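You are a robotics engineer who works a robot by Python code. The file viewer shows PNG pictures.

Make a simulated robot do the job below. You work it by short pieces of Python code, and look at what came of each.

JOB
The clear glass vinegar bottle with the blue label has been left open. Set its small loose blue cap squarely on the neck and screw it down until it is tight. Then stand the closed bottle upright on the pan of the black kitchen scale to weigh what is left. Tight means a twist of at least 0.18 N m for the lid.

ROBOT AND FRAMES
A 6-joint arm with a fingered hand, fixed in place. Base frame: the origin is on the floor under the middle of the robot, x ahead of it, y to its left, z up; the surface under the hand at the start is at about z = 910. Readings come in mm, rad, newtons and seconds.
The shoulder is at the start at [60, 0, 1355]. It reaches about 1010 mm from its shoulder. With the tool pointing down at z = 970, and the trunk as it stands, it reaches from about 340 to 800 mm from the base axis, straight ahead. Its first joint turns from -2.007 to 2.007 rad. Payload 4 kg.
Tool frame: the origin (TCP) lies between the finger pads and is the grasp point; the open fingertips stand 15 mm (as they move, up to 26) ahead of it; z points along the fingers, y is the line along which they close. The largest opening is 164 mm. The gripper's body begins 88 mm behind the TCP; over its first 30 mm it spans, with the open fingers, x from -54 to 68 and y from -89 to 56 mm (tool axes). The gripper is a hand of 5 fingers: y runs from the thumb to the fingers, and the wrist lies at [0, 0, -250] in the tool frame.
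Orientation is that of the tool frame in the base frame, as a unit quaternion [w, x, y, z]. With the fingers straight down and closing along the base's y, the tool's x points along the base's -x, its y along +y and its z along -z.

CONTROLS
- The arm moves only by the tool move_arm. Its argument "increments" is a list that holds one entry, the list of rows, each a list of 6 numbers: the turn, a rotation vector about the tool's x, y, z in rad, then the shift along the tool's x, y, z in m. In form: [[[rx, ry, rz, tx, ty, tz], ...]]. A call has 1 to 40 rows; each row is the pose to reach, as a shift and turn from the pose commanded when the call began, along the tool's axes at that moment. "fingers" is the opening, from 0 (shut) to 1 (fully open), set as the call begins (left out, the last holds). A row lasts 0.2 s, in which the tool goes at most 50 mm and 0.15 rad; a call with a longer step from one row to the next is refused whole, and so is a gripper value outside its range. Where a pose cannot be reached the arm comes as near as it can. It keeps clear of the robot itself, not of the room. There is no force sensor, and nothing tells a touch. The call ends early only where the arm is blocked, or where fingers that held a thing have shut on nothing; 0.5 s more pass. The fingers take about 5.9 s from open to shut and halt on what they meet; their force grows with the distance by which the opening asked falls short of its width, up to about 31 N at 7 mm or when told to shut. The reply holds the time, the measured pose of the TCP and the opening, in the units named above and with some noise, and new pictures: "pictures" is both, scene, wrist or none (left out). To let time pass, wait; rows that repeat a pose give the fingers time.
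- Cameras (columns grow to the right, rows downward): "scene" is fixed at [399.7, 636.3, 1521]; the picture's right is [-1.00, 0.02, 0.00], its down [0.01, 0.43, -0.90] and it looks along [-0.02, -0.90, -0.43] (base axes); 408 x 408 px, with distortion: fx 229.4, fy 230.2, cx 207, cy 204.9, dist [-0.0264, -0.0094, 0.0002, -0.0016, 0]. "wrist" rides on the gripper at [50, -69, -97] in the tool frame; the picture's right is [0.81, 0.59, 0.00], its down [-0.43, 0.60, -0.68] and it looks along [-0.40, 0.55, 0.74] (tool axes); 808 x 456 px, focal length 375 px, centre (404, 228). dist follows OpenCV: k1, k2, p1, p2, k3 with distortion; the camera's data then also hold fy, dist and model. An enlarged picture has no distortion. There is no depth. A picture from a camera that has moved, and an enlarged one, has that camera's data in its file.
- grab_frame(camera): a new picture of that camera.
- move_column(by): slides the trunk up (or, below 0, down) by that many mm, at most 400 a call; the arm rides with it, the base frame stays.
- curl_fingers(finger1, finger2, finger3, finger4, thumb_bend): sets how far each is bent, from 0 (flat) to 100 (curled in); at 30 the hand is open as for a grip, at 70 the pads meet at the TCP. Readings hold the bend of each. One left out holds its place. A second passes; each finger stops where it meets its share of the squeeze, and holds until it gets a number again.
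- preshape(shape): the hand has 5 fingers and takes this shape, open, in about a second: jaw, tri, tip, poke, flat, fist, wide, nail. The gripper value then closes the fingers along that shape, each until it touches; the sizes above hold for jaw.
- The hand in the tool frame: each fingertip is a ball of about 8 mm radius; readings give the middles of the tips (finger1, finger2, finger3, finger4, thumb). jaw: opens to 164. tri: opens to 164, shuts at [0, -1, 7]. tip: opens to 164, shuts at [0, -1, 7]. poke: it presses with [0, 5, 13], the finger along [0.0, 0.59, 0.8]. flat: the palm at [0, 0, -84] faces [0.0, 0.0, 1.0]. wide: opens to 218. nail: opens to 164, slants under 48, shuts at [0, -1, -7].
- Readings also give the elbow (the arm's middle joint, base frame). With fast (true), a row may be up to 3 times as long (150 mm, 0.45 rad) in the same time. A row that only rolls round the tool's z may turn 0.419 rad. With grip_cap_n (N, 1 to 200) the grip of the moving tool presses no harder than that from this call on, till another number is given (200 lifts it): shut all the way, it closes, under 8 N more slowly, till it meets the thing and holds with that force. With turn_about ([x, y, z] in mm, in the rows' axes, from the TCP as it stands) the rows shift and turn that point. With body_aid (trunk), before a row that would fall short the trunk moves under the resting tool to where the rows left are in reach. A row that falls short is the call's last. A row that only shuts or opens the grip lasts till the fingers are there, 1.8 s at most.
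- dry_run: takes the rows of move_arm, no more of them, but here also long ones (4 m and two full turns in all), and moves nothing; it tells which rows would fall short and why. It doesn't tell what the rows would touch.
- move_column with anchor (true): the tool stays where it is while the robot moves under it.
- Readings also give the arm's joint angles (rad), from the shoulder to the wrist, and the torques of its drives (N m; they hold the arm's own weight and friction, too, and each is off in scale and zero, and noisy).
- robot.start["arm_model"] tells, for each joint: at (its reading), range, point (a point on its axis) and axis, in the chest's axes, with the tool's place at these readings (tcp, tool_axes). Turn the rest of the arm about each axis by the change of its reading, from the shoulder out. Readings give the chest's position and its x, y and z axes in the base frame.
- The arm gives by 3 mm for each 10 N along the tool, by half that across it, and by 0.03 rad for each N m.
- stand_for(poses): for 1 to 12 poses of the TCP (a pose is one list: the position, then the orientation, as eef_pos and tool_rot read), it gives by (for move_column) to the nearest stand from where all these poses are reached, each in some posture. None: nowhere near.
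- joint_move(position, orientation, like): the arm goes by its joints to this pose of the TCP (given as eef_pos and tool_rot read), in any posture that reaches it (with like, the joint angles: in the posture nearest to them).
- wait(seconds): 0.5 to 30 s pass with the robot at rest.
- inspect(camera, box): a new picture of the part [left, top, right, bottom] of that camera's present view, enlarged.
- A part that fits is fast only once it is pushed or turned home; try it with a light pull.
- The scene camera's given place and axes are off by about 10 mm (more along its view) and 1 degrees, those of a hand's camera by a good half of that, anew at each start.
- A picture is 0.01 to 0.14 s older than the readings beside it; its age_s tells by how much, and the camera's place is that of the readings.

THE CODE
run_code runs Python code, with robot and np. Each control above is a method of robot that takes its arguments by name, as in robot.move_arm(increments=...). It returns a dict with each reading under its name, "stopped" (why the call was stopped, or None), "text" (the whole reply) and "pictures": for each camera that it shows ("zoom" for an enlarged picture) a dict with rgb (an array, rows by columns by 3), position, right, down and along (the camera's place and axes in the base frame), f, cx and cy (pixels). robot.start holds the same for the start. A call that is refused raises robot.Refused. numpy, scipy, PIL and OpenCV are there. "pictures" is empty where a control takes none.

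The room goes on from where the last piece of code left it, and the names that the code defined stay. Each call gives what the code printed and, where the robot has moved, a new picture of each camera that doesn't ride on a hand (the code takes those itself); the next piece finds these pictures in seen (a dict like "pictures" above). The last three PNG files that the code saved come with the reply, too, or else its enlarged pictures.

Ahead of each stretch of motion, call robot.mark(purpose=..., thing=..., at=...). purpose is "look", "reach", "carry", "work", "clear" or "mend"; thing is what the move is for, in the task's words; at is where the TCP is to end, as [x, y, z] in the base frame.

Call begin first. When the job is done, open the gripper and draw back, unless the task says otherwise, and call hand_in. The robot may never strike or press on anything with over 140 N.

Request:
begin()

```text
The code runs in /workdir/runs/start0.
t: 0.0
eef_pos: [494.1, -251.3, 1327.6]
tool_rot: [-0.001, 0.0, 1.0, 0.001]
finger_gap: 163.9
shape: jaw
bend: [30.0, 30.0, 30.0, 30.0, 30.0]
fingertips: [[85.2, -28.4, 7.1], [53.5, 72.7, 7.4], [-52.7, 73.5, 6.9], [-85.0, -28.4, 7.3], [0.2, -89.3, 6.7]]
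joint angles: [0.527, 0.208, 0.0, 1.744, 0.0, 1.19, -2.096]
joint torques: [0.1, -14.83, 0.18, -10.05, 0.05, -0.09, 0.01]
elbow: [155.4, -52.9, 1692.1]
trunk travel left (down, up): [-883.0, 107.0]
chest position: [0.8, 0.4, 1355.0]
chest axes: [[1.0, -0.0002, -0.001], [0.0002, 1.0, 0.0], [0.001, 0.0, 1.0]]
at 0 s; pictures: scene
```

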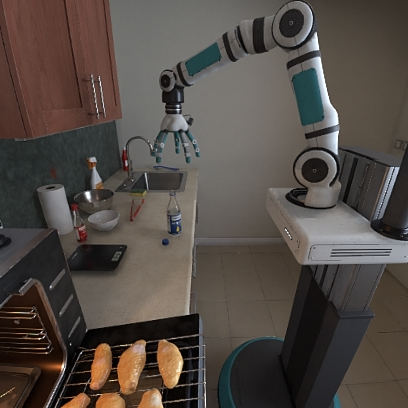

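```python
from PIL import Image
import json
print({k:(v if k!='pictures' else None) for k,v in robot.start.items()})
def save(p,name,s=1):
    im=Image.fromarray(np.asarray(p['rgb']).astype(np.uint8))
    if s!=1: im=im.resize((int(im.width*s),int(im.height*s)),Image.LANCZOS)
    im.save(name)
def meta(p): return {k:v for k,v in p.items() if k!='rgb'}
w=robot.grab_frame(camera='wrist'); print(w['text']); W0=w['pictures']['wrist']; print(meta(W0)); save(W0,'w0.png',1.5)
z=robot.inspect(camera='scene',box=[40,140,220,320]); print(z['text']); Z0=z['pictures']['zoom']; print(meta(Z0),Z0['rgb'].shape); save(Z0,'z0.png')
z=robot.inspect(camera='scene',box=[138,184,206,252]); Z1=z['pictures']['zoom']; print(meta(Z1)); save(Z1,'z1.png')
```

```text
{'stopped': None, 'text': 't: 0.0\neef_pos: [494.1, -251.3, 1327.6]\ntool_rot: [-0.001, 0.0, 1.0, 0.001]\nfinger_gap: 163.9\nshape: jaw\nbend: [30.0, 30.0, 30.0, 30.0, 30.0]\nfingertips: [[85.2, -28.4, 7.1], [53.5, 72.7, 7.4], [-52.7, 73.5, 6.9], [-85.0, -28.4, 7.3], [0.2, -89.3, 6.7]]\njoint angles: [0.527, 0.208, 0.0, 1.744, 0.0, 1.19, -2.096]\njoint torques: [0.1, -14.83, 0.18, -10.05, 0.05, -0.09, 0.01]\nelbow: [155.4, -52.9, 1692.1]\ntrunk travel left (down, up): [-883.0, 107.0]\nchest position: [0.8, 0.4, 1355.0]\nchest axes: [[1.0, -0.0002, -0.001], [0.0002, 1.0, 0.0], [0.001, 0.0, 1.0]]', 't': 0.0, 'eef_pos': [494.1, -251.3, 1327.6], 'tool_rot': [-0.001, 0.0, 1.0, 0.001], 'finger_gap': 163.9, 'shape': 'jaw', 'bend': [30.0, 30.0, 30.0, 30.0, 30.0], 'fingertips': [[85.2, -28.4, 7.1], [53.5, 72.7, 7.4], [-52.7, 73.5, 6.9], [-85.0, -28.4, 7.3], [0.2, -89.3, 6.7]], 'joint angles': [0.527, 0.208, 0.0, 1.744, 0.0, 1.19, -2.096], 'joint torques': [0.1, -14.83, 0.18, -10.05, 0.05, -0.09, 0.01], 'elbow': [155.4, -52.9, 1692.1], 'trunk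 travel left (down, up)': [-883.0, 107.0], 'chest position': [0.8, 0.4, 1355.0], 'chest axes': [[1.0, -0.0002, -0.001], [0.0002, 1.0, 0.0], [0.001, 0.0, 1.0]], 'pictures': None, 'arm_model': {'at': [0.52622, 0.207, 0.0, 1.74393, -0.00017, 1.19066, -2.09684], 'range': [[-1.95477, 1.95477], [-0.31416, 2.70526], [0.0, 0.0], [0.03491, 2.56563], [-2.86234, 2.86234], [-1.41372, 1.41372], [-3.00197, 3.00197]], 'point': [[58.7, 0.0, -99.6], [58.6, 0.0, 0.4], [77.3, -11.0, 104.0], [153.9, -55.6, 337.7], [270.3, -123.2, 326.0], [491.1, -251.5, 224.2], [491.2, -251.5, 154.2]], 'axis': [[0.001, 0.0, -1.0], [0.5023, 0.8647, 0.0005], [0.0, 0.0, 0.0], [0.5023, 0.8647, 0.0005], [0.8033, -0.4665, -0.3702], [0.5023, 0.8647, 0.0005], [0.0011, -0.0001, -1.0]], 'slides': [False, False, False, False, False, False, False], 'tcp': [491.4, -251.5, -25.8], 'tool_axes': [[-1.0, 0.0002, -0.0011], [0.0002, 1.0, -0.0001], [0.0011, -0.0001, -1.0]]}}
taken
{'position': array([ 445.3, -321.6, 1425.2]), 'right': array([-8.094e-01,  5.872e-01,  1.000e-04]), 'down': array([0.4322, 0.5956, 0.6771]), 'along': array([ 0.3975,  0.5481, -0.7359]), 'f': 374.9, 'cx': 404.0, 'cy': 228.0, 'age_s': 0.025}
2.21 times; it has an f, cx and cy of its own
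{'position': array([ 399.7,  636.3, 1521. ]), 'right': array([-0.9998,  0.0206,  0.    ]), 'down': array([ 0.0088,  0.4256, -0.9049]), 'along': array([-0.0187, -0.9047, -0.4257]), 'f': 508.0, 'cx': 378.7, 'cy': 146.6, 'age_s': 0.048} (408, 408, 3)
{'position': array([ 399.7,  636.3, 1521. ]), 'right': array([-0.9998,  0.0206,  0.    ]), 'down': array([ 0.0088,  0.4256, -0.9049]), 'along': array([-0.0187, -0.9047, -0.4257]), 'f': 1373.5, 'cx': 413.7, 'cy': 125.5, 'age_s': 0.048}
at 0 s; pictures: w0.png, z0.png, z1.png
```

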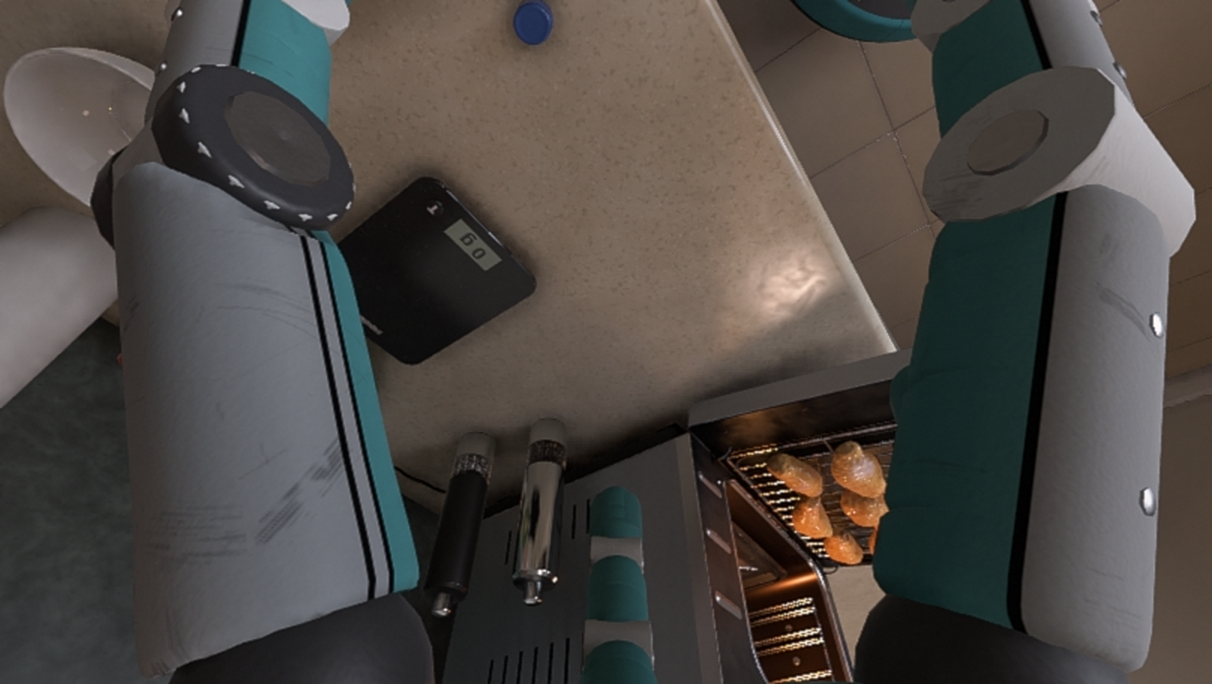

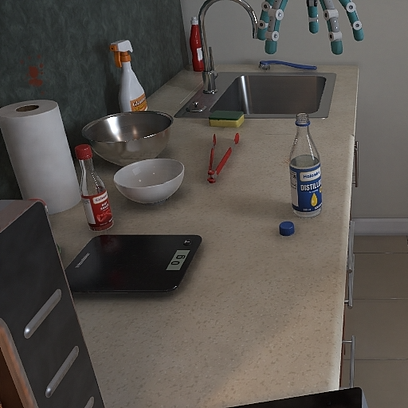

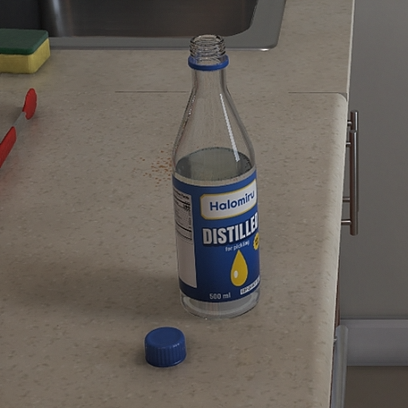

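```python
def ray(p,u,v):
    d=np.array(p['along'])+np.array(p['right'])*(u-p['cx'])/p['f']+np.array(p['down'])*(v-p['cy'])/p.get('fy',p['f'])
    return np.array(p['position'],float),d/np.linalg.norm(d)
def onz(p,u,v,z):
    o,d=ray(p,u,v); return o+d*(z-o[2])/d[2]
def proj(p,X):
    X=np.array(X,float)-np.array(p['position']); z=X@np.array(p['along'])
    return np.array([p['cx']+p['f']*(X@np.array(p['right']))/z, p['cy']+p['f']*(X@np.array(p['down']))/z]).T
def tri(rays):
    A=np.zeros((3,3));b=np.zeros(3)
    for o,d in rays:
        M=np.eye(3)-np.outer(d,d);A+=M;b+=M@o
    X=np.linalg.solve(A,b)
    return X,[np.linalg.norm(np.cross(X-o,d)) for o,d in rays]
def zoom(cam,box,name=None,s=2):
    z=robot.inspect(camera=cam,box=box)['pictures']['zoom']
    if name: save(z,name,s)
    return z
Wc=zoom('wrist',[315,0,395,45],'a.png',1); print(meta(Wc),Wc['rgb'].shape)
Z1=zoom('scene',[138,184,206,252],'b.png',2.5)
Ws=zoom('wrist',[180,105,430,255],'c.png',1.5); print(meta(Ws),Ws['rgb'].shape)
```

```text
{'position': array([ 445.3, -321.6, 1425.2]), 'right': array([-8.094e-01,  5.872e-01,  1.000e-04]), 'down': array([0.4322, 0.5956, 0.6771]), 'along': array([ 0.3975,  0.5481, -0.7359]), 'f': 3786.1, 'cx': 898.9, 'cy': 2302.8, 'age_s': 0.025} (456, 808, 3)
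{'position': array([ 445.3, -321.6, 1425.2]), 'right': array([-8.094e-01,  5.872e-01,  1.000e-04]), 'down': array([0.4322, 0.5956, 0.6771]), 'along': array([ 0.3975,  0.5481, -0.7359]), 'f': 1139.6, 'cx': 705.0, 'cy': 373.9, 'age_s': 0.025} (456, 808, 3)
at 0 s; pictures: a.png, b.png, c.png
```

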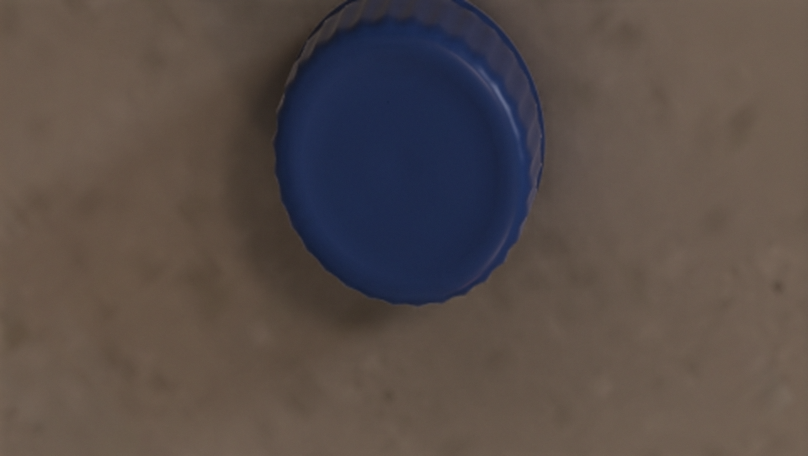

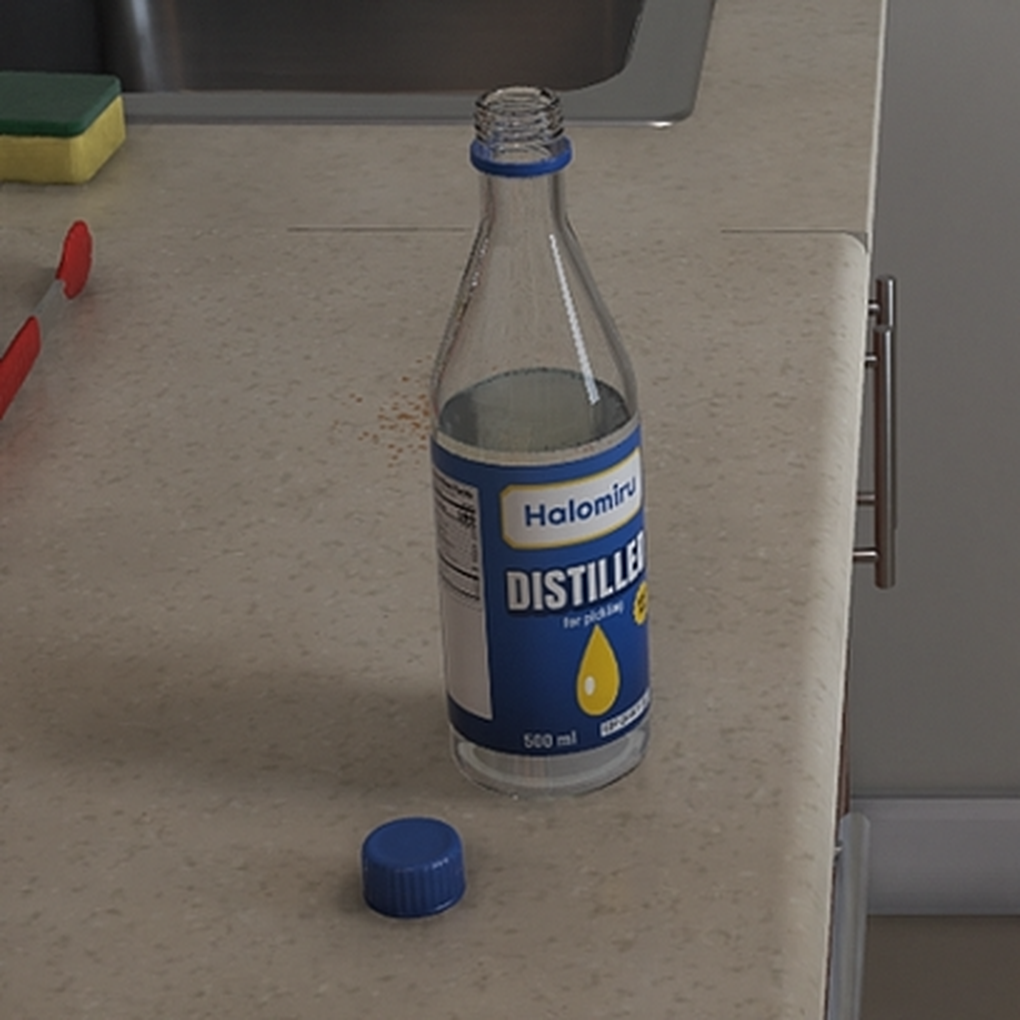

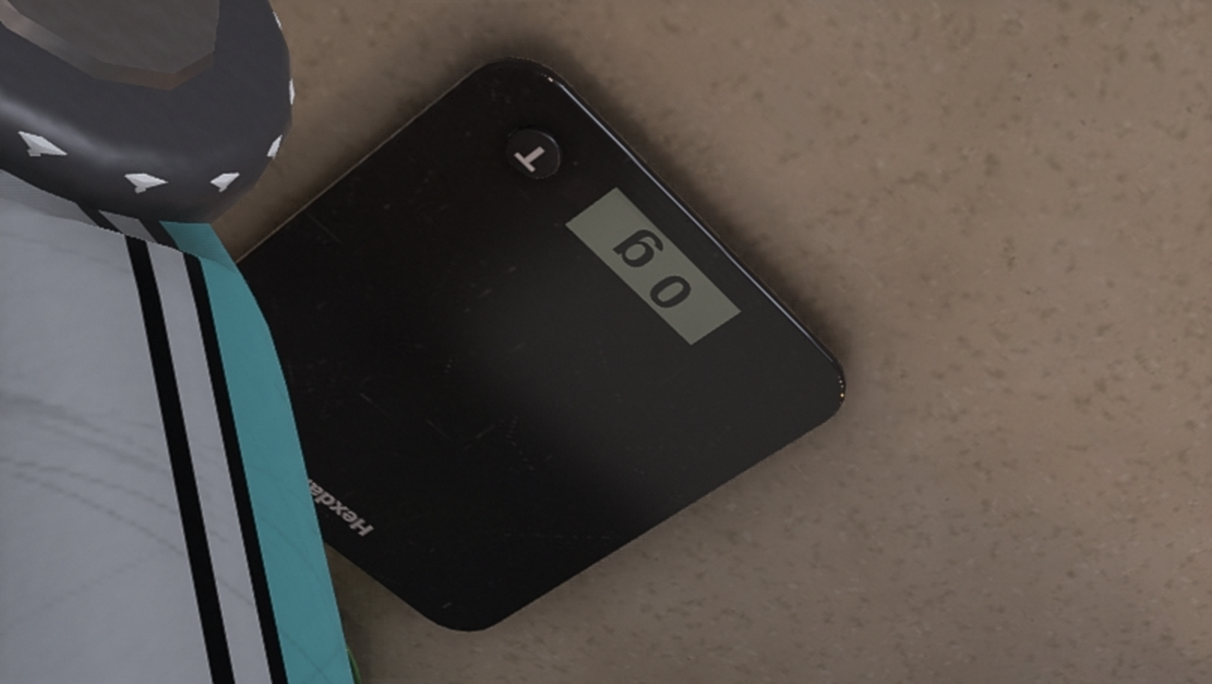

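```python
Zs=zoom('scene',[62,222,132,292],'a.png',2.5); print(meta(Zs))
print('cap top',tri([ray(Wc,402,163),ray(Z1,413/2.5,841/2.5)]))
for z in [925,930,935]: print(onz(Wc,402,163,z),onz(Z1,413/2.5,841/2.5,z))
print('cap dia', np.linalg.norm(onz(Wc,275,160,928)-onz(Wc,530,165,928)))
for z in [905,910,915]:
    print('base', onz(Z1,550/2.5,748/2.5,z), onz(Z1,452/2.5,750/2.5,z),onz(Z1,649/2.5,746/2.5,z),onz(Z1,552/2.5,797/2.5,z), 'cap base front',onz(Z1,414/2.5,918/2.5,z))
for y in [-330,-340,-350,-360,-370]:
    o,d=ray(Z1,517/2.5,101/2.5); print(o+d*(y-o[1])/d[1])
```

```text
{'position': array([ 399.7,  636.3, 1521. ]), 'right': array([-0.9998,  0.0206,  0.    ]), 'down': array([ 0.0088,  0.4256, -0.9049]), 'along': array([-0.0187, -0.9047, -0.4257]), 'f': 1301.1, 'cx': 833.9, 'cy': -94.6, 'age_s': 0.048}
cap top (array([ 568.28097662, -260.46138319,  919.26521885]), [np.float64(5.485692362476733), np.float64(5.4856923624767635)])
[ 561.32289903 -261.49274094  925.        ] [ 572.32058377 -253.59006862  925.        ]
[ 560.16313394 -262.0935732   930.        ] [ 570.87242451 -246.12454791  930.        ]
[ 559.00336886 -262.69440545  935.        ] [ 569.42426525 -238.6590272   935.        ]
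cap dia 29.891252841418666
base [ 540.44418593 -337.39385252  905.        ] [ 572.8232462  -336.83207287  905.        ] [ 507.66948648 -337.94988105  905.        ] [ 536.64924505 -307.8813812   905.        ] cap base front [ 571.82513619 -241.48839633  905.        ]
base [ 539.30178183 -329.49049332  910.        ] [ 571.41802504 -328.93327358  910.        ] [ 506.79311078 -330.04200864  910.        ] [ 535.53764403 -300.21757128  910.        ] cap base front [ 570.42801658 -234.36349051  910.        ]
base [ 538.15937772 -321.58713413  915.        ] [ 570.01280389 -321.03447428  915.        ] [ 505.91673508 -322.13413623  915.        ] [ 534.42604302 -292.55376137  915.        ] cap base front [ 569.03089697 -227.2385847   915.        ]
[ 535.57938559 -330.         1138.65409053]
[ 536.98556779 -340.         1134.69728716]
[ 538.39174999 -350.         1130.7404838 ]
[ 539.79793218 -360.         1126.78368043]
[ 541.20411438 -370.         1122.82687706]
at 0 s; pictures: a.png
```

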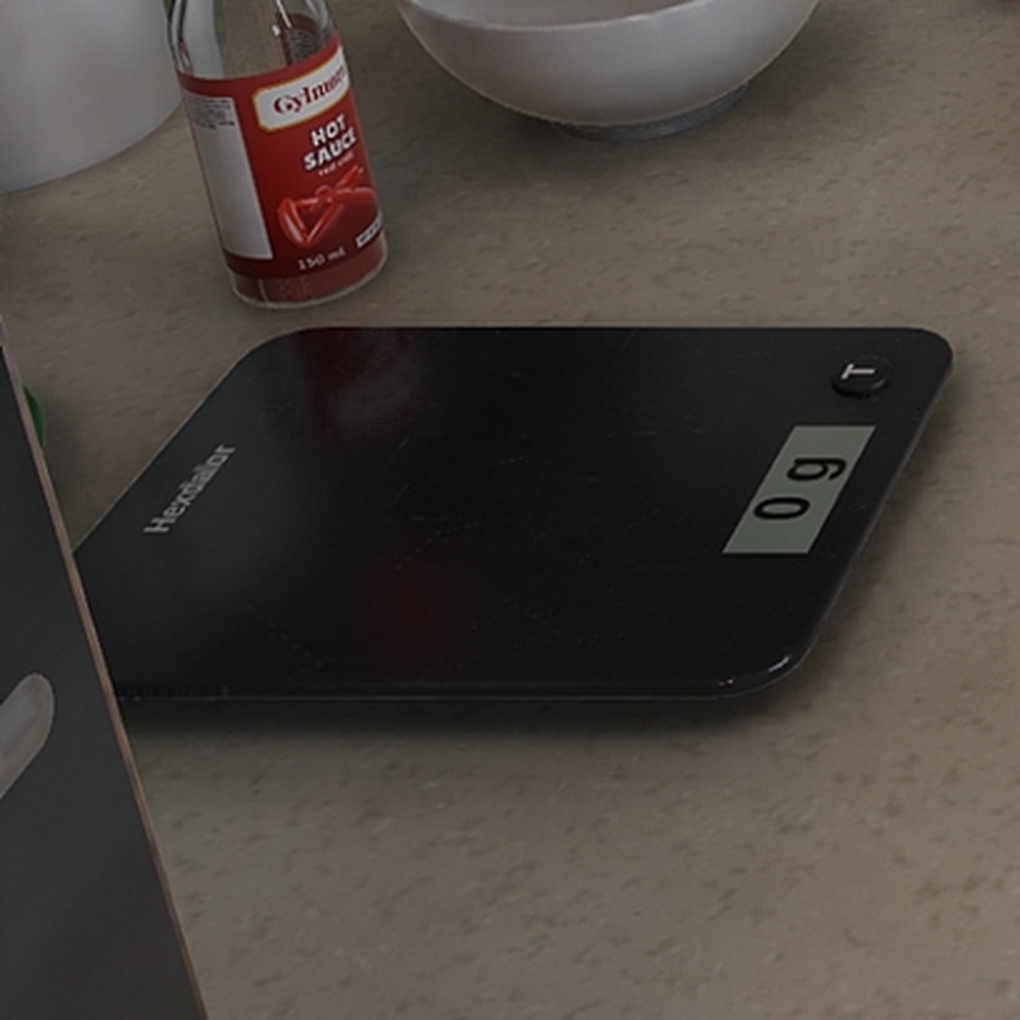

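```python
Zh=zoom('scene',[140,100,210,170],'a.png',2.5); print(meta(Zh))
Zh2=zoom('scene',[130,55,230,155],'b.png',2.5)
from scipy.spatial.transform import Rotation as Rot
def q2R(q): return Rot.from_quat([q[1],q[2],q[3],q[0]]).as_matrix()
def R2q(R):
    q=Rot.from_matrix(R).as_quat(); return [q[3],q[0],q[1],q[2]]
S=robot.start
R0=q2R(S['tool_rot']);P0=np.array(S['eef_pos'])
for t in S['fingertips']:
    X=P0+R0@np.array(t); print(X,proj(Zh,X)*2.5)
# scale display corners
wp=[(617,187),(741,311),(692,345),(566,224)]; sp=[(875,426),(808,553),(722,552),(794,425)]
for a,b in zip(wp,sp): print(tri([ray(Ws,a[0]/1.5,a[1]/1.5),ray(Zs,b[0]/2.5,b[1]/2.5)]))
for a in [(510,35),(865,390),(465,650),(240,260)]: print(onz(Ws,a[0]/1.5,a[1]/1.5,930))
for a in [(280,327),(970,327),(775,690),(120,688),(75,555)]: print(onz(Zs,a[0]/2.5,a[1]/2.5,930))
```

```text
{'position': array([ 399.7,  636.3, 1521. ]), 'right': array([-0.9998,  0.0206,  0.    ]), 'down': array([ 0.0088,  0.4256, -0.9049]), 'along': array([-0.0187, -0.9047, -0.4257]), 'f': 1327.2, 'cx': 390.0, 'cy': 609.3, 'age_s': 0.048}
[ 408.88591363 -279.68591363 1320.61362817] [873.14119821 766.45187993]
[ 440.58545243 -178.58545243 1320.4524291 ] [742.19320023 857.17562756]
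[ 546.78624163 -177.78624163 1320.74162752] [311.29328518 858.97633771]
[ 579.08517323 -279.68517323 1320.07322965] [252.95626431 771.23633703]
[ 493.88642183 -340.58642183 1320.72182716] [582.95575973 721.6008339 ]
(array([ 741.67766379, -169.46493303,  923.16883254]), [np.float64(5.076495090616291), np.float64(5.0764950906163975)])
(array([ 741.55036144, -109.13979054,  924.24316918]), [np.float64(4.948687532207061), np.float64(4.948687532207167)])
(array([ 765.50043047, -108.94416039,  924.94208157]), [np.float64(5.042611067516987), np.float64(5.0426110675168285)])
(array([ 765.84487812, -169.67375525,  923.56555753]), [np.float64(5.115024333778634), np.float64(5.1150243337784564)])
[ 720.00099636 -228.87317554  930.        ]
[719.80408767 -61.27318988 930.        ]
[940.4765909  -56.10370742 930.        ]
[ 855.60585585 -227.52206893  930.        ]
[ 945.13040199 -218.44624447  930.        ]
[ 729.93617983 -214.01235672  930.        ]
[733.82010164 -48.36839422 930.        ]
[908.32426769 -52.74269812 930.        ]
[ 949.78781842 -108.39856787  930.        ]
at 0 s; pictures: a.png, b.png
```

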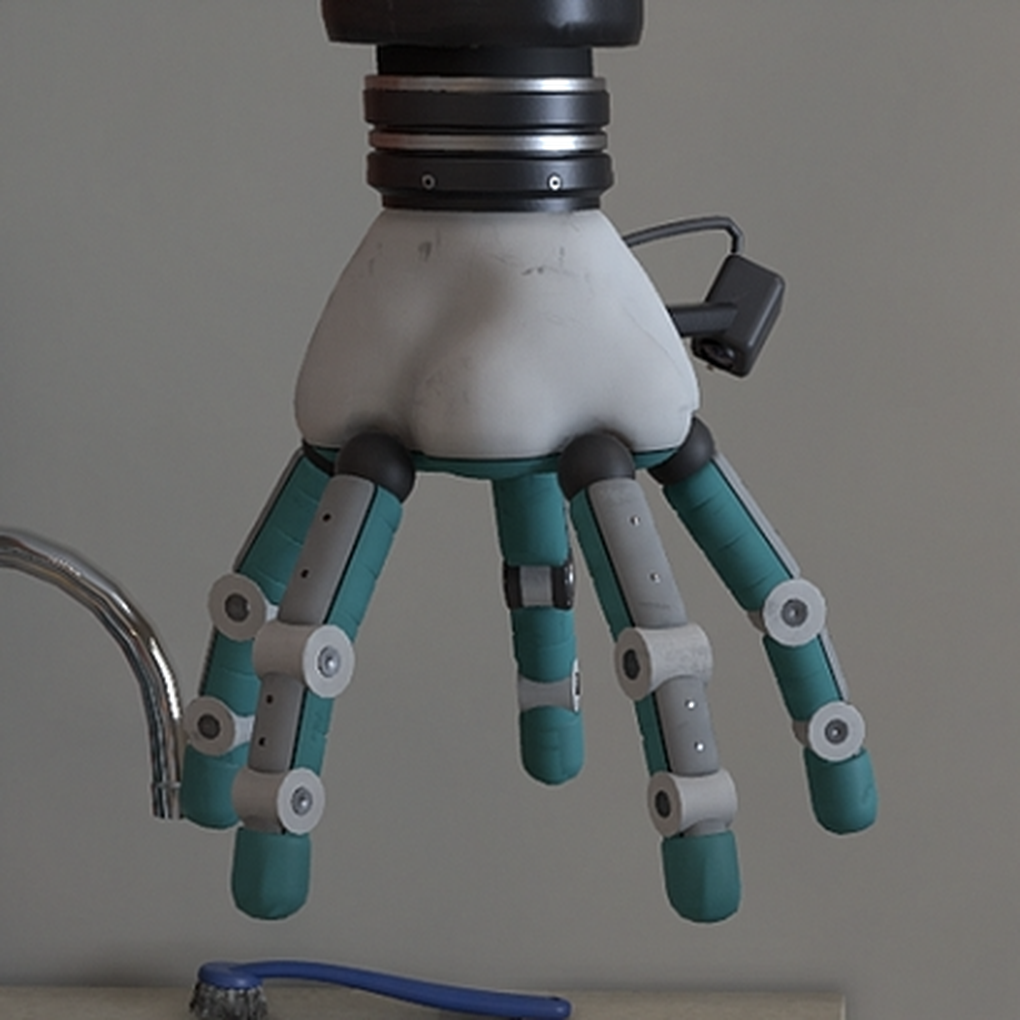

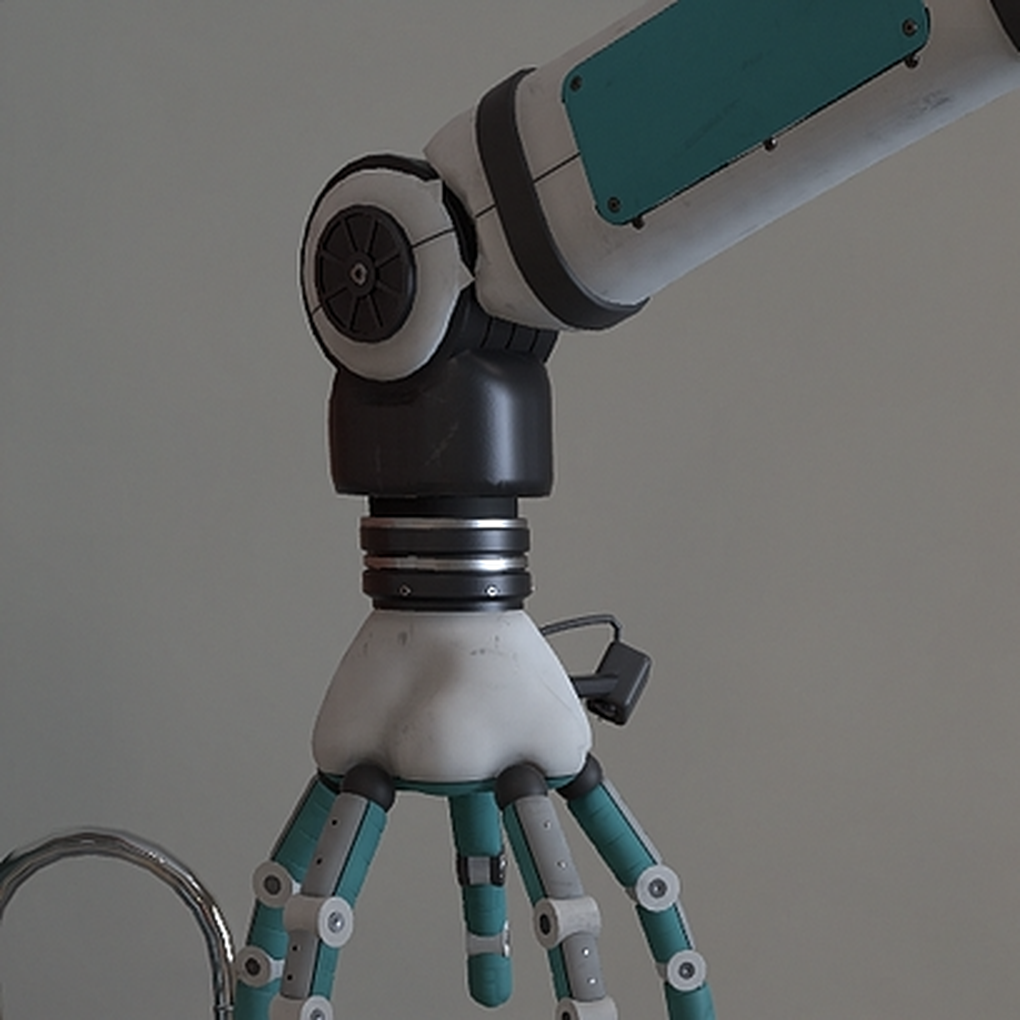

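```python
Zc=zoom('scene',[0,30,204,234],'a.png',2.5); print(meta(Zc))
Zc2=zoom('scene',[60,65,140,145],'b.png',2.5); print(meta(Zc2))
Zall=zoom('scene',[0,0,408,408],'c.png',2.5); print(meta(Zall))
```

```text
{'position': array([ 399.7,  636.3, 1521. ]), 'right': array([-0.9998,  0.0206,  0.    ]), 'down': array([ 0.0088,  0.4256, -0.9049]), 'along': array([-0.0187, -0.9047, -0.4257]), 'f': 430.7, 'cx': 413.2, 'cy': 350.4, 'age_s': 0.048}
{'position': array([ 399.7,  636.3, 1521. ]), 'right': array([-0.9998,  0.0206,  0.    ]), 'down': array([ 0.0088,  0.4256, -0.9049]), 'along': array([-0.0187, -0.9047, -0.4257]), 'f': 1121.1, 'cx': 736.2, 'cy': 700.0, 'age_s': 0.048}
{'position': array([ 399.7,  636.3, 1521. ]), 'right': array([-0.9998,  0.0206,  0.    ]), 'down': array([ 0.0088,  0.4256, -0.9049]), 'along': array([-0.0187, -0.9047, -0.4257]), 'f': 210.2, 'cx': 205.7, 'cy': 205.2, 'age_s': 0.048}
at 0 s; pictures: a.png, b.png, c.png
```

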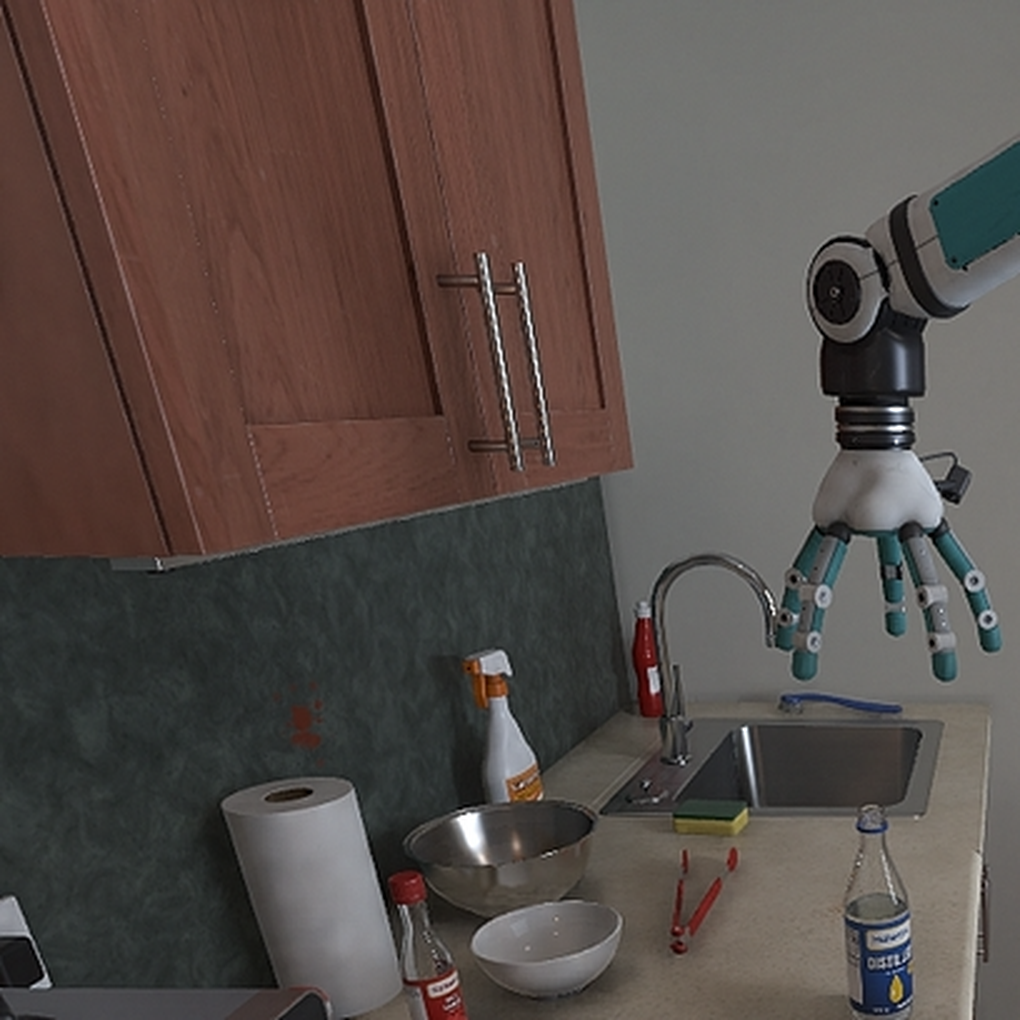

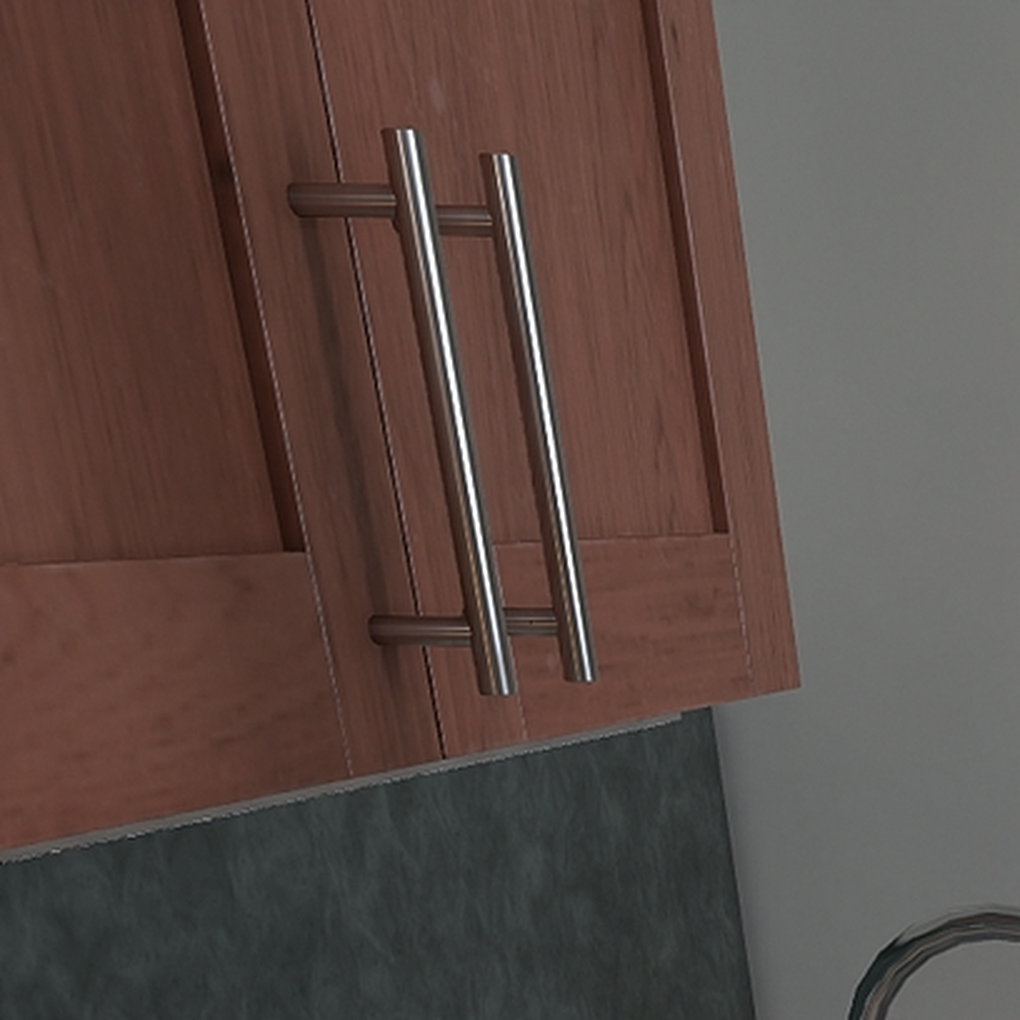

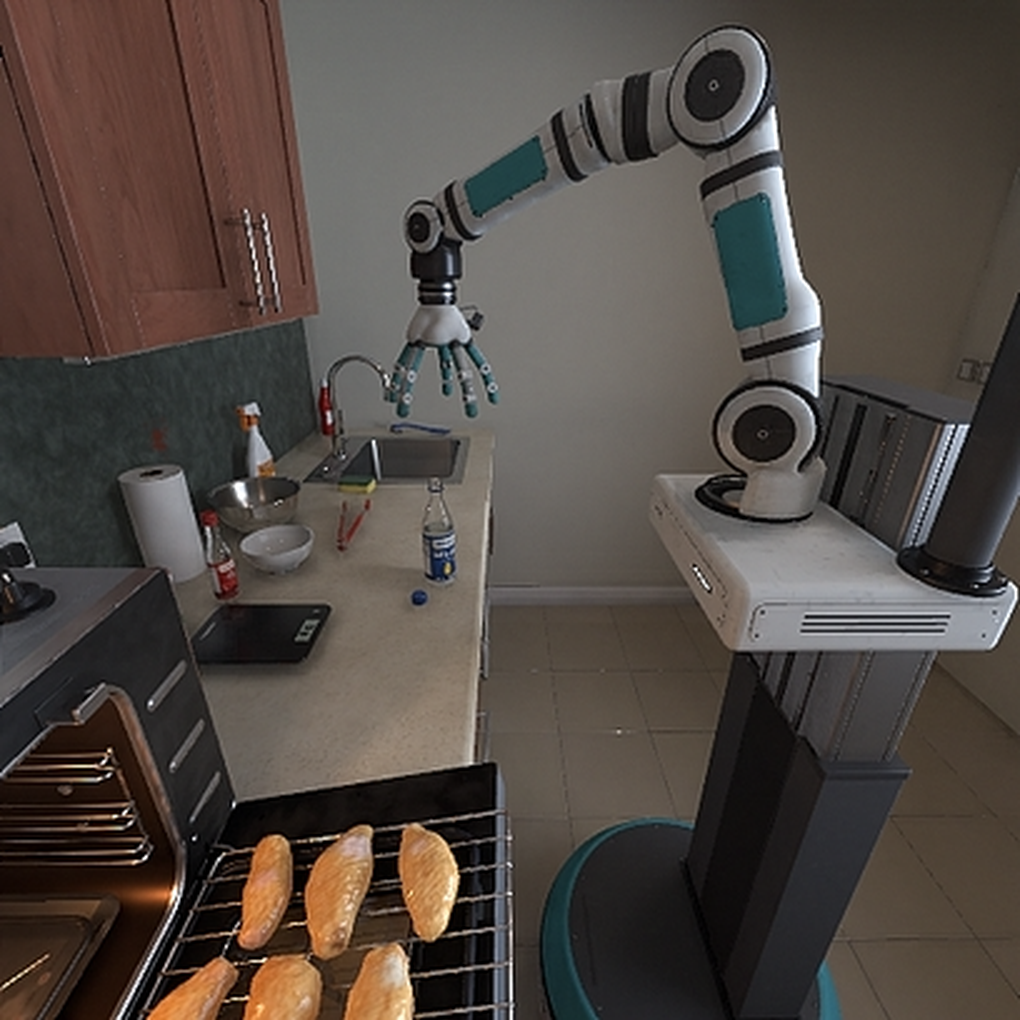

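```python
from scipy.optimize import least_squares
def Rcam(p): return np.array([p['right'],p['down'],p['along']],float).T
def corr(p,d):
    # d: rotvec(3) in camera axes, shift(3) in camera axes
    R=Rcam(p); R2=R@Rot.from_rotvec(d[:3]).as_matrix()
    q=dict(p); q['position']=np.array(p['position'])+R@d[3:6]; q['right'],q['down'],q['along']=R2.T; return q
tips0=[P0+R0@np.array(t) for t in [[85.6,-27.8,7],[52.9,72.8,7],[-52.9,72.8,7],[-85.6,-27.8,7],[0,-90,7]]]
tobs=np.array([(845,803),(704,886),(270,884),(215,799),(552,755)])/2.5
pairs=[(Wc,(402,163),Z1,(413/2.5,841/2.5))]+[(Ws,np.array(a)/1.5,Zs,np.array(b)/2.5) for a,b in zip(wp,sp)]
def res(x):
    ds,dw=x[:6],x[6:12]; X=x[12:].reshape(-1,3); r=[]
    r+=list(ds[:3]/0.012)+list(ds[3:]/np.array([7,7,12]))+list(dw[:3]/0.007)+list(dw[3:]/np.array([4,4,6]))
    for T,o in zip(tips0,tobs): r+=list((proj(corr(Zh,ds),T)-o)/1.2)
    for (a,ao,b,bo),Xi in zip(pairs,X):
        r+=list((proj(corr(a,dw),Xi)-ao)/a['f']/0.001)+list((proj(corr(b,ds),Xi)-bo)/b['f']/0.0007)
    r.append((X[0,2]-928)/3)
    r+=list((X[1:,2]-X[1:,2].mean())/0.3)
    return np.array(r)
x0=np.r_[np.zeros(12),np.concatenate([tri([ray(a,*ao),ray(b,*bo)])[0] for a,ao,b,bo in pairs])]
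s=least_squares(res,x0); np.set_printoptions(precision=3,suppress=True,linewidth=150)
ds,dw=s.x[:6],s.x[6:12]; print(ds,dw,s.x[12:].reshape(-1,3),s.cost)
C=corr(Z1,ds)
print('bottle',onz(C,550/2.5,748/2.5,910),onz(C,552/2.5,797/2.5,910),'capfront',onz(C,414/2.5,918/2.5,910))
def onax(p,u,v,ax,val):
    o,d=ray(p,u,v); return o+d*(val-o[ax])/d[ax]
yb=onz(C,550/2.5,748/2.5,910)[1]
for a,b in [((475,104),(560,100)),((471,155),(571,151)),((480,190),(565,187)),((470,250),(585,246)),((452,300),(608,296)),((436,350),(630,346)),((430,400),(639,396)),((432,450),(642,446)),((447,700),(650,696))]:
    A=onax(C,a[0]/2.5,a[1]/2.5,1,yb);B=onax(C,b[0]/2.5,b[1]/2.5,1,yb);print((A+B)/2,np.linalg.norm(A-B)*0.99)
C=corr(Zc,ds)
print('wall',onz(C,620/2.5,711/2.5,910),onz(C,545/2.5,768/2.5,910),'front',onz(C,990/2.5,705/2.5,910),onz(C,975/2.5,1000/2.5,910))
for x in [700,740,780,820]: print(onax(C,203/2.5,555/2.5,0,x),onax(C,633/2.5,467/2.5,0,x),'handle',onax(C,516/2.5,470/2.5,0,x-32),onax(C,549/2.5,465/2.5,0,x-32))
```

```text
[ 0.014  0.005 -0.011  5.783  1.508  6.715] [ 0.003 -0.002 -0.001 -0.918 -1.312 -3.983] [[ 559.216 -267.505  930.039]
 [ 730.586 -177.954  931.669]
 [ 730.822 -118.438  931.669]
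 [ 754.653 -118.276  931.755]
 [ 754.524 -178.153  931.703]] 3.868000214779409
bottle [ 527.236 -354.289  910.   ] [ 523.361 -324.128  910.   ] capfront [ 558.294 -255.635  910.   ]
[ 526.516 -354.289 1140.039] 25.739000690137114
[ 526.281 -354.289 1123.277] 30.458109549660666
[ 526.405 -354.289 1111.478] 25.99641948623438
[ 525.842 -354.289 1091.458] 35.44451025095801
[ 525.891 -354.289 1074.389] 48.35726452724492
[ 525.781 -354.289 1057.094] 60.51030090600952
[ 526.149 -354.289 1039.567] 65.61576259763733
[ 526.204 -354.289 1021.805] 66.37245538238508
[ 526.826 -354.289  929.283] 66.39441820927847
wall [ 1177.63  -1508.367   910.   ] [ 1189.073 -1150.168   910.   ] front [  430.218 -1570.339   910.   ] [ 428.281 -379.144  910.   ]
[ 700.     200.798 1454.832] [ 700.    -314.715 1453.483] handle [ 668.     -15.147 1471.274] [ 668.     -62.415 1470.96 ]
[ 740.    144.6  1446.74] [ 740.    -438.258 1445.215] handle [ 708.    -109.407 1464.635] [ 708.    -163.569 1464.276]
[ 780.      88.402 1438.647] [ 780.    -561.801 1436.946] handle [ 748.    -203.666 1457.997] [ 748.    -264.724 1457.592]
[ 820.      32.204 1430.555] [ 820.    -685.343 1428.678] handle [ 788.    -297.925 1451.359] [ 788.    -365.879 1450.908]
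at 0 s; pictures: none, as the robot has not moved
```

```python
from scipy.spatial.transform import Slerp
from scipy.interpolate import PchipInterpolator
# nominal wrist camera in the tool frame
az=np.radians(-54); 
def avgcam(n=12):
    ps=[robot.grab_frame(camera='wrist') for _ in range(n)]
    P=[p['pictures']['wrist'] for p in ps]
    pos=np.array([p['position'] for p in P]); Rs=Rot.from_matrix([Rcam(p) for p in P]); Rm=Rs.mean()
    q=dict(P[-1]); q['rgb']=np.mean([p['rgb'] for p in P],0); q['position']=pos.mean(0); q['right'],q['down'],q['along']=Rm.as_matrix().T
    return q,pos.std(0),(Rm.inv()*Rs).as_rotvec().std(0),ps[-1]
V0,sp_,sr_,last=avgcam(); print(meta(V0),sp_,sr_,list(last.keys()))
print(R0.T@(V0['position']-P0),R0.T@Rcam(V0))
Rdown=np.diag([-1.,1,-1])
def Rz(a): return Rot.from_rotvec([0,0,a]).as_matrix()
def lean(azdeg,deg):
    a=np.radians(azdeg); ax=np.array([-np.sin(a),np.cos(a),0]); return Rot.from_rotvec(ax*np.radians(deg)).as_matrix()
def rows(Pb,Rb,poses):
    return [[*map(float,Rot.from_matrix(Rb.T@R).as_rotvec()),*map(float,Rb.T@(P-Pb)/1000)] for P,R in poses]
def ease(n):
    t=np.arange(1,n+1)/n; return t*t*(3-2*t)
def line(Pa,Ra,Pb,Rb,n):
    rv=Rot.from_matrix(Ra.T@Rb).as_rotvec()
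    return [(Pa+(Pb-Pa)*s,Ra@Rot.from_rotvec(rv*s).as_matrix()) for s in ease(n)]
Rg=lean(58,4.5)@Rz(0.88)@Rdown
capc=np.array([559.5,-269,921.])
def above(h): return capc-Rg[:,2]*(13.6+h)
print(above(0),above(245))
r=robot.dry_run(increments=[rows(P0,R0,[(above(245),Rg),(above(70),Rg),(above(0),Rg),(above(245),Rg),(np.array([526,-354,1170.]),Rg),(np.array([526,-354,1140.]),Rg)])]); print(r['text'])
AM=S['arm_model']
def fk(q,cz=1355.):
    P=np.array(AM['tcp'],float);R=np.array(AM['tool_axes']).T
    for i in range(6,-1,-1):
        if i==2: continue
        Q=Rot.from_rotvec(np.array(AM['axis'][i])*(q[i]-AM['at'][i])).as_matrix(); c=np.array(AM['point'][i])
        P=c+Q@(P-c);R=Q@R
    return P+np.array([2.7,0.2,cz-1.6]),R
def ik(P,R,q0=None,cz=1355.):
    q0=np.array(AM['at'] if q0 is None else q0,float)
    def f(q):
        p,r=fk(q,cz); return np.r_[(p-P)/100,Rot.from_matrix(r.T@R).as_rotvec(),q[2]]
    s=least_squares(f,q0); return s.x,s.cost
for P in [above(245),above(0),np.array([526,-354,1150.])]: print(ik(P,Rg))
```

```text
{'position': array([ 445.3, -321.6, 1425.2]), 'right': array([-0.809,  0.587,  0.   ]), 'down': array([0.432, 0.596, 0.677]), 'along': array([ 0.398,  0.548, -0.736]), 'f': 374.9, 'cx': 404.0, 'cy': 228.0, 'age_s': 0.025} [0. 0. 0.] [0. 0. 0.] ['stopped', 'text', 'taken', 'pictures']
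[ 48.995 -70.105 -97.643] [[ 0.809 -0.431 -0.399]
 [ 0.587  0.597  0.547]
 [ 0.003 -0.677  0.736]]
[ 560.065 -268.095  934.558] [ 570.252 -251.794 1178.803]
every row is in reach
fingertips at the last pose, as now bent (base frame): [[492.0, -438.0, 1141.0], [435.0, -349.0, 1137.0], [502.0, -268.0, 1129.0], [600.0, -308.0, 1128.0], [594.0, -412.0, 1135.0]]
(array([ 0.425,  0.557,  0.   ,  1.639, -0.096,  0.959, -2.821]), np.float64(5.714623446407431e-24))
(array([ 0.459,  1.019,  0.   ,  1.565, -0.146,  0.571, -2.787]), np.float64(1.102255183159568e-22))
(array([ 0.618,  0.631, -0.   ,  1.6  , -0.1  ,  0.91 , -3.007]), np.float64(2.715815349858407e-21))
at 0 s; pictures: scene
```

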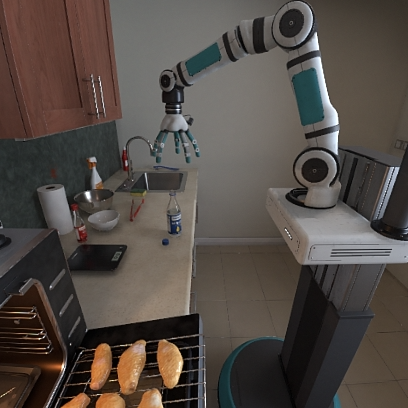

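```python
Rg=lean(60,4.5)@Rz(0.96)@Rdown
cmdP,cmdR=P0.copy(),Rdown.copy()
LOG=[]
def go(poses,show=True,**kw):
    global cmdP,cmdR
    r=robot.move_arm(increments=[rows(cmdP,cmdR,poses)],**kw)
    cmdP,cmdR=np.array(poses[-1][0],float),poses[-1][1].copy()
    LOG.append((cmdP.copy(),cmdR.copy(),r))
    if show:
        print(r['text']); print('stopped',r['stopped'],'err',np.array(r['eef_pos'])-cmdP,Rot.from_matrix(q2R(r['tool_rot'])@cmdR.T).as_rotvec())
    return r
robot.mark(purpose='reach',thing='blue cap',at=[560,-268,935])
r=go(line(cmdP,cmdR,above(200),Rg,14),fingers=0.34,pictures='wrist')
V1=r['pictures']['wrist']; save(V1,'a.png',1.5); print(meta(V1))
Rm=q2R(r['tool_rot']);print(Rm.T@(V1['position']-np.array(r['eef_pos'])))
```

```text
t: 3.9
eef_pos: [568.2, -253.7, 1135.7]
tool_rot: [-0.034, -0.459, 0.887, -0.019]
finger_gap: 54.7
shape: jaw
bend: [57.0, 57.0, 57.0, 57.0, 56.0]
fingertips: [[33.4, -10.6, 6.8], [21.5, 29.2, 7.3], [-20.7, 28.2, 7.2], [-34.1, -11.1, 7.7], [-0.2, -35.8, 6.9]]
joint angles: [0.433, 0.618, 0.0, 1.663, -0.099, 0.869, -2.894]
joint torques: [0.46, -20.78, 0.25, -8.48, 0.01, -0.05, -0.02]
elbow: [275.2, -100.0, 1619.5]
joints allow a turn about the tool's z of: [5.76, 0.0]
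trunk travel left (down, up): [-883.0, 107.0]
chest position: [2.6, -0.9, 1354.6]
chest axes: [[1.0, 0.0, -0.0016], [0.0, 1.0, 0.0001], [0.0016, -0.0001, 1.0]]
stopped None err [0.321 0.786 1.758] [ 0.003  0.003 -0.005]
{'position': array([ 600. , -328.8, 1236.3]), 'right': array([-0.946, -0.32 ,  0.059]), 'down': array([-0.21 ,  0.74 ,  0.639]), 'along': array([-0.248,  0.592, -0.767]), 'f': 374.9, 'cx': 404.0, 'cy': 228.0, 'age_s': 0.037}
[ 50.635 -69.581 -96.779]
at 4 s; pictures: scene, a.png
```

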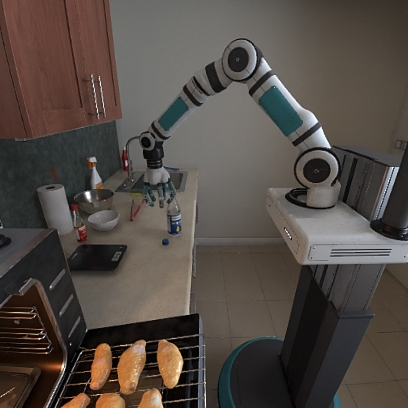

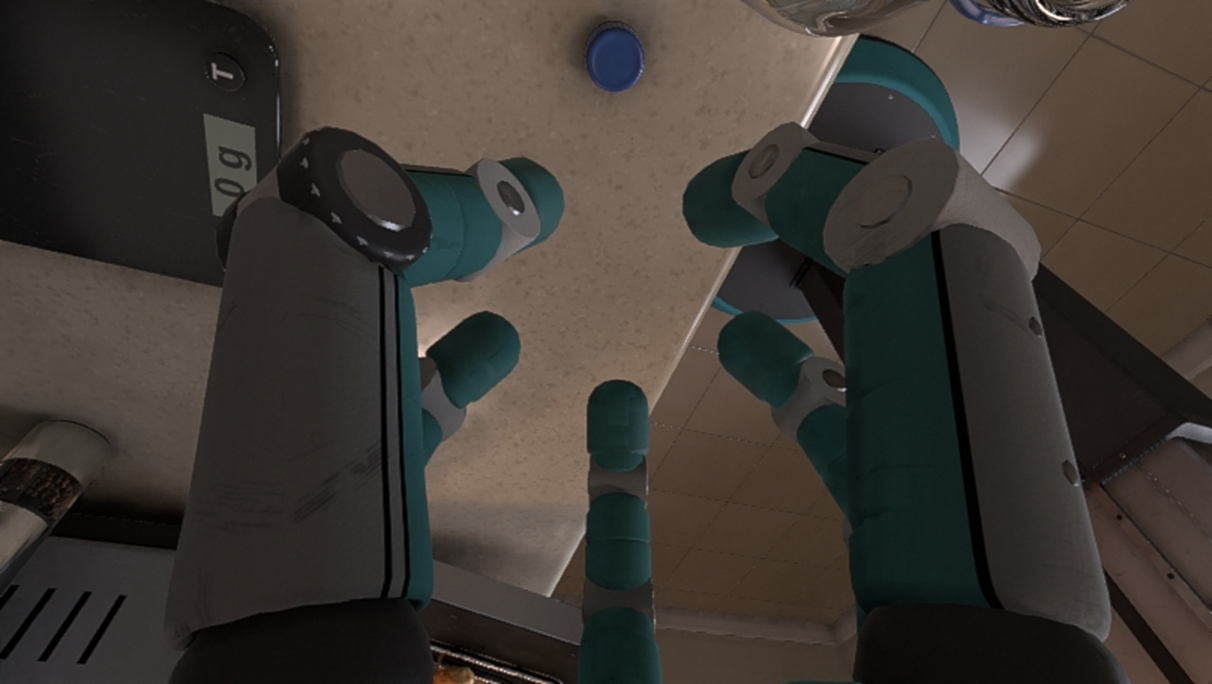

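```python
Zh1=zoom('scene',[125,150,195,220],'a.png',2.5); print(meta(Zh1))
Wc1=zoom('wrist',[345,0,480,76],'b.png',1.5); print(meta(Wc1))
Wf1=zoom('wrist',[210,90,620,321],'c.png',1.5); print(meta(Wf1))
r1=r;P1=np.array(r['eef_pos']);R1=q2R(r['tool_rot'])
def tipsT(rad,z=7): return np.array([[rad*np.cos(a),rad*np.sin(a),z] for a in np.radians([-18,54,126,198,270])])
for t in tipsT(35.5): print(proj(corr(Zh1,ds),P1+R1@t)*2.5, proj(Wf1,P1+R1@t)*1.5)
```

```text
{'position': array([ 399.7,  636.3, 1521. ]), 'right': array([-1.   ,  0.021,  0.   ]), 'down': array([ 0.009,  0.426, -0.905]), 'along': array([-0.019, -0.905, -0.426]), 'f': 1332.1, 'cx': 477.5, 'cy': 319.6, 'age_s': 0.094}
{'position': array([ 600. , -328.8, 1236.3]), 'right': array([-0.946, -0.32 ,  0.059]), 'down': array([-0.21 ,  0.74 ,  0.639]), 'along': array([-0.248,  0.592, -0.767]), 'f': 2243.6, 'cx': 353.1, 'cy': 1364.6, 'age_s': 0.037}
{'position': array([ 600. , -328.8, 1236.3]), 'right': array([-0.946, -0.32 ,  0.059]), 'down': array([-0.21 ,  0.74 ,  0.639]), 'along': array([-0.248,  0.592, -0.767]), 'f': 738.7, 'cx': 382.3, 'cy': 272.3, 'age_s': 0.037}
[564.348 700.11 ] [775.234 140.169]
[633.924 748.568] [837.413 419.191]
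[532.405 807.478] [573.759 543.751]
[398.356 791.837] [310.687 418.007]
[423.372 725.253] [373.858 139.36 ]
at 4 s; pictures: a.png, b.png, c.png
```

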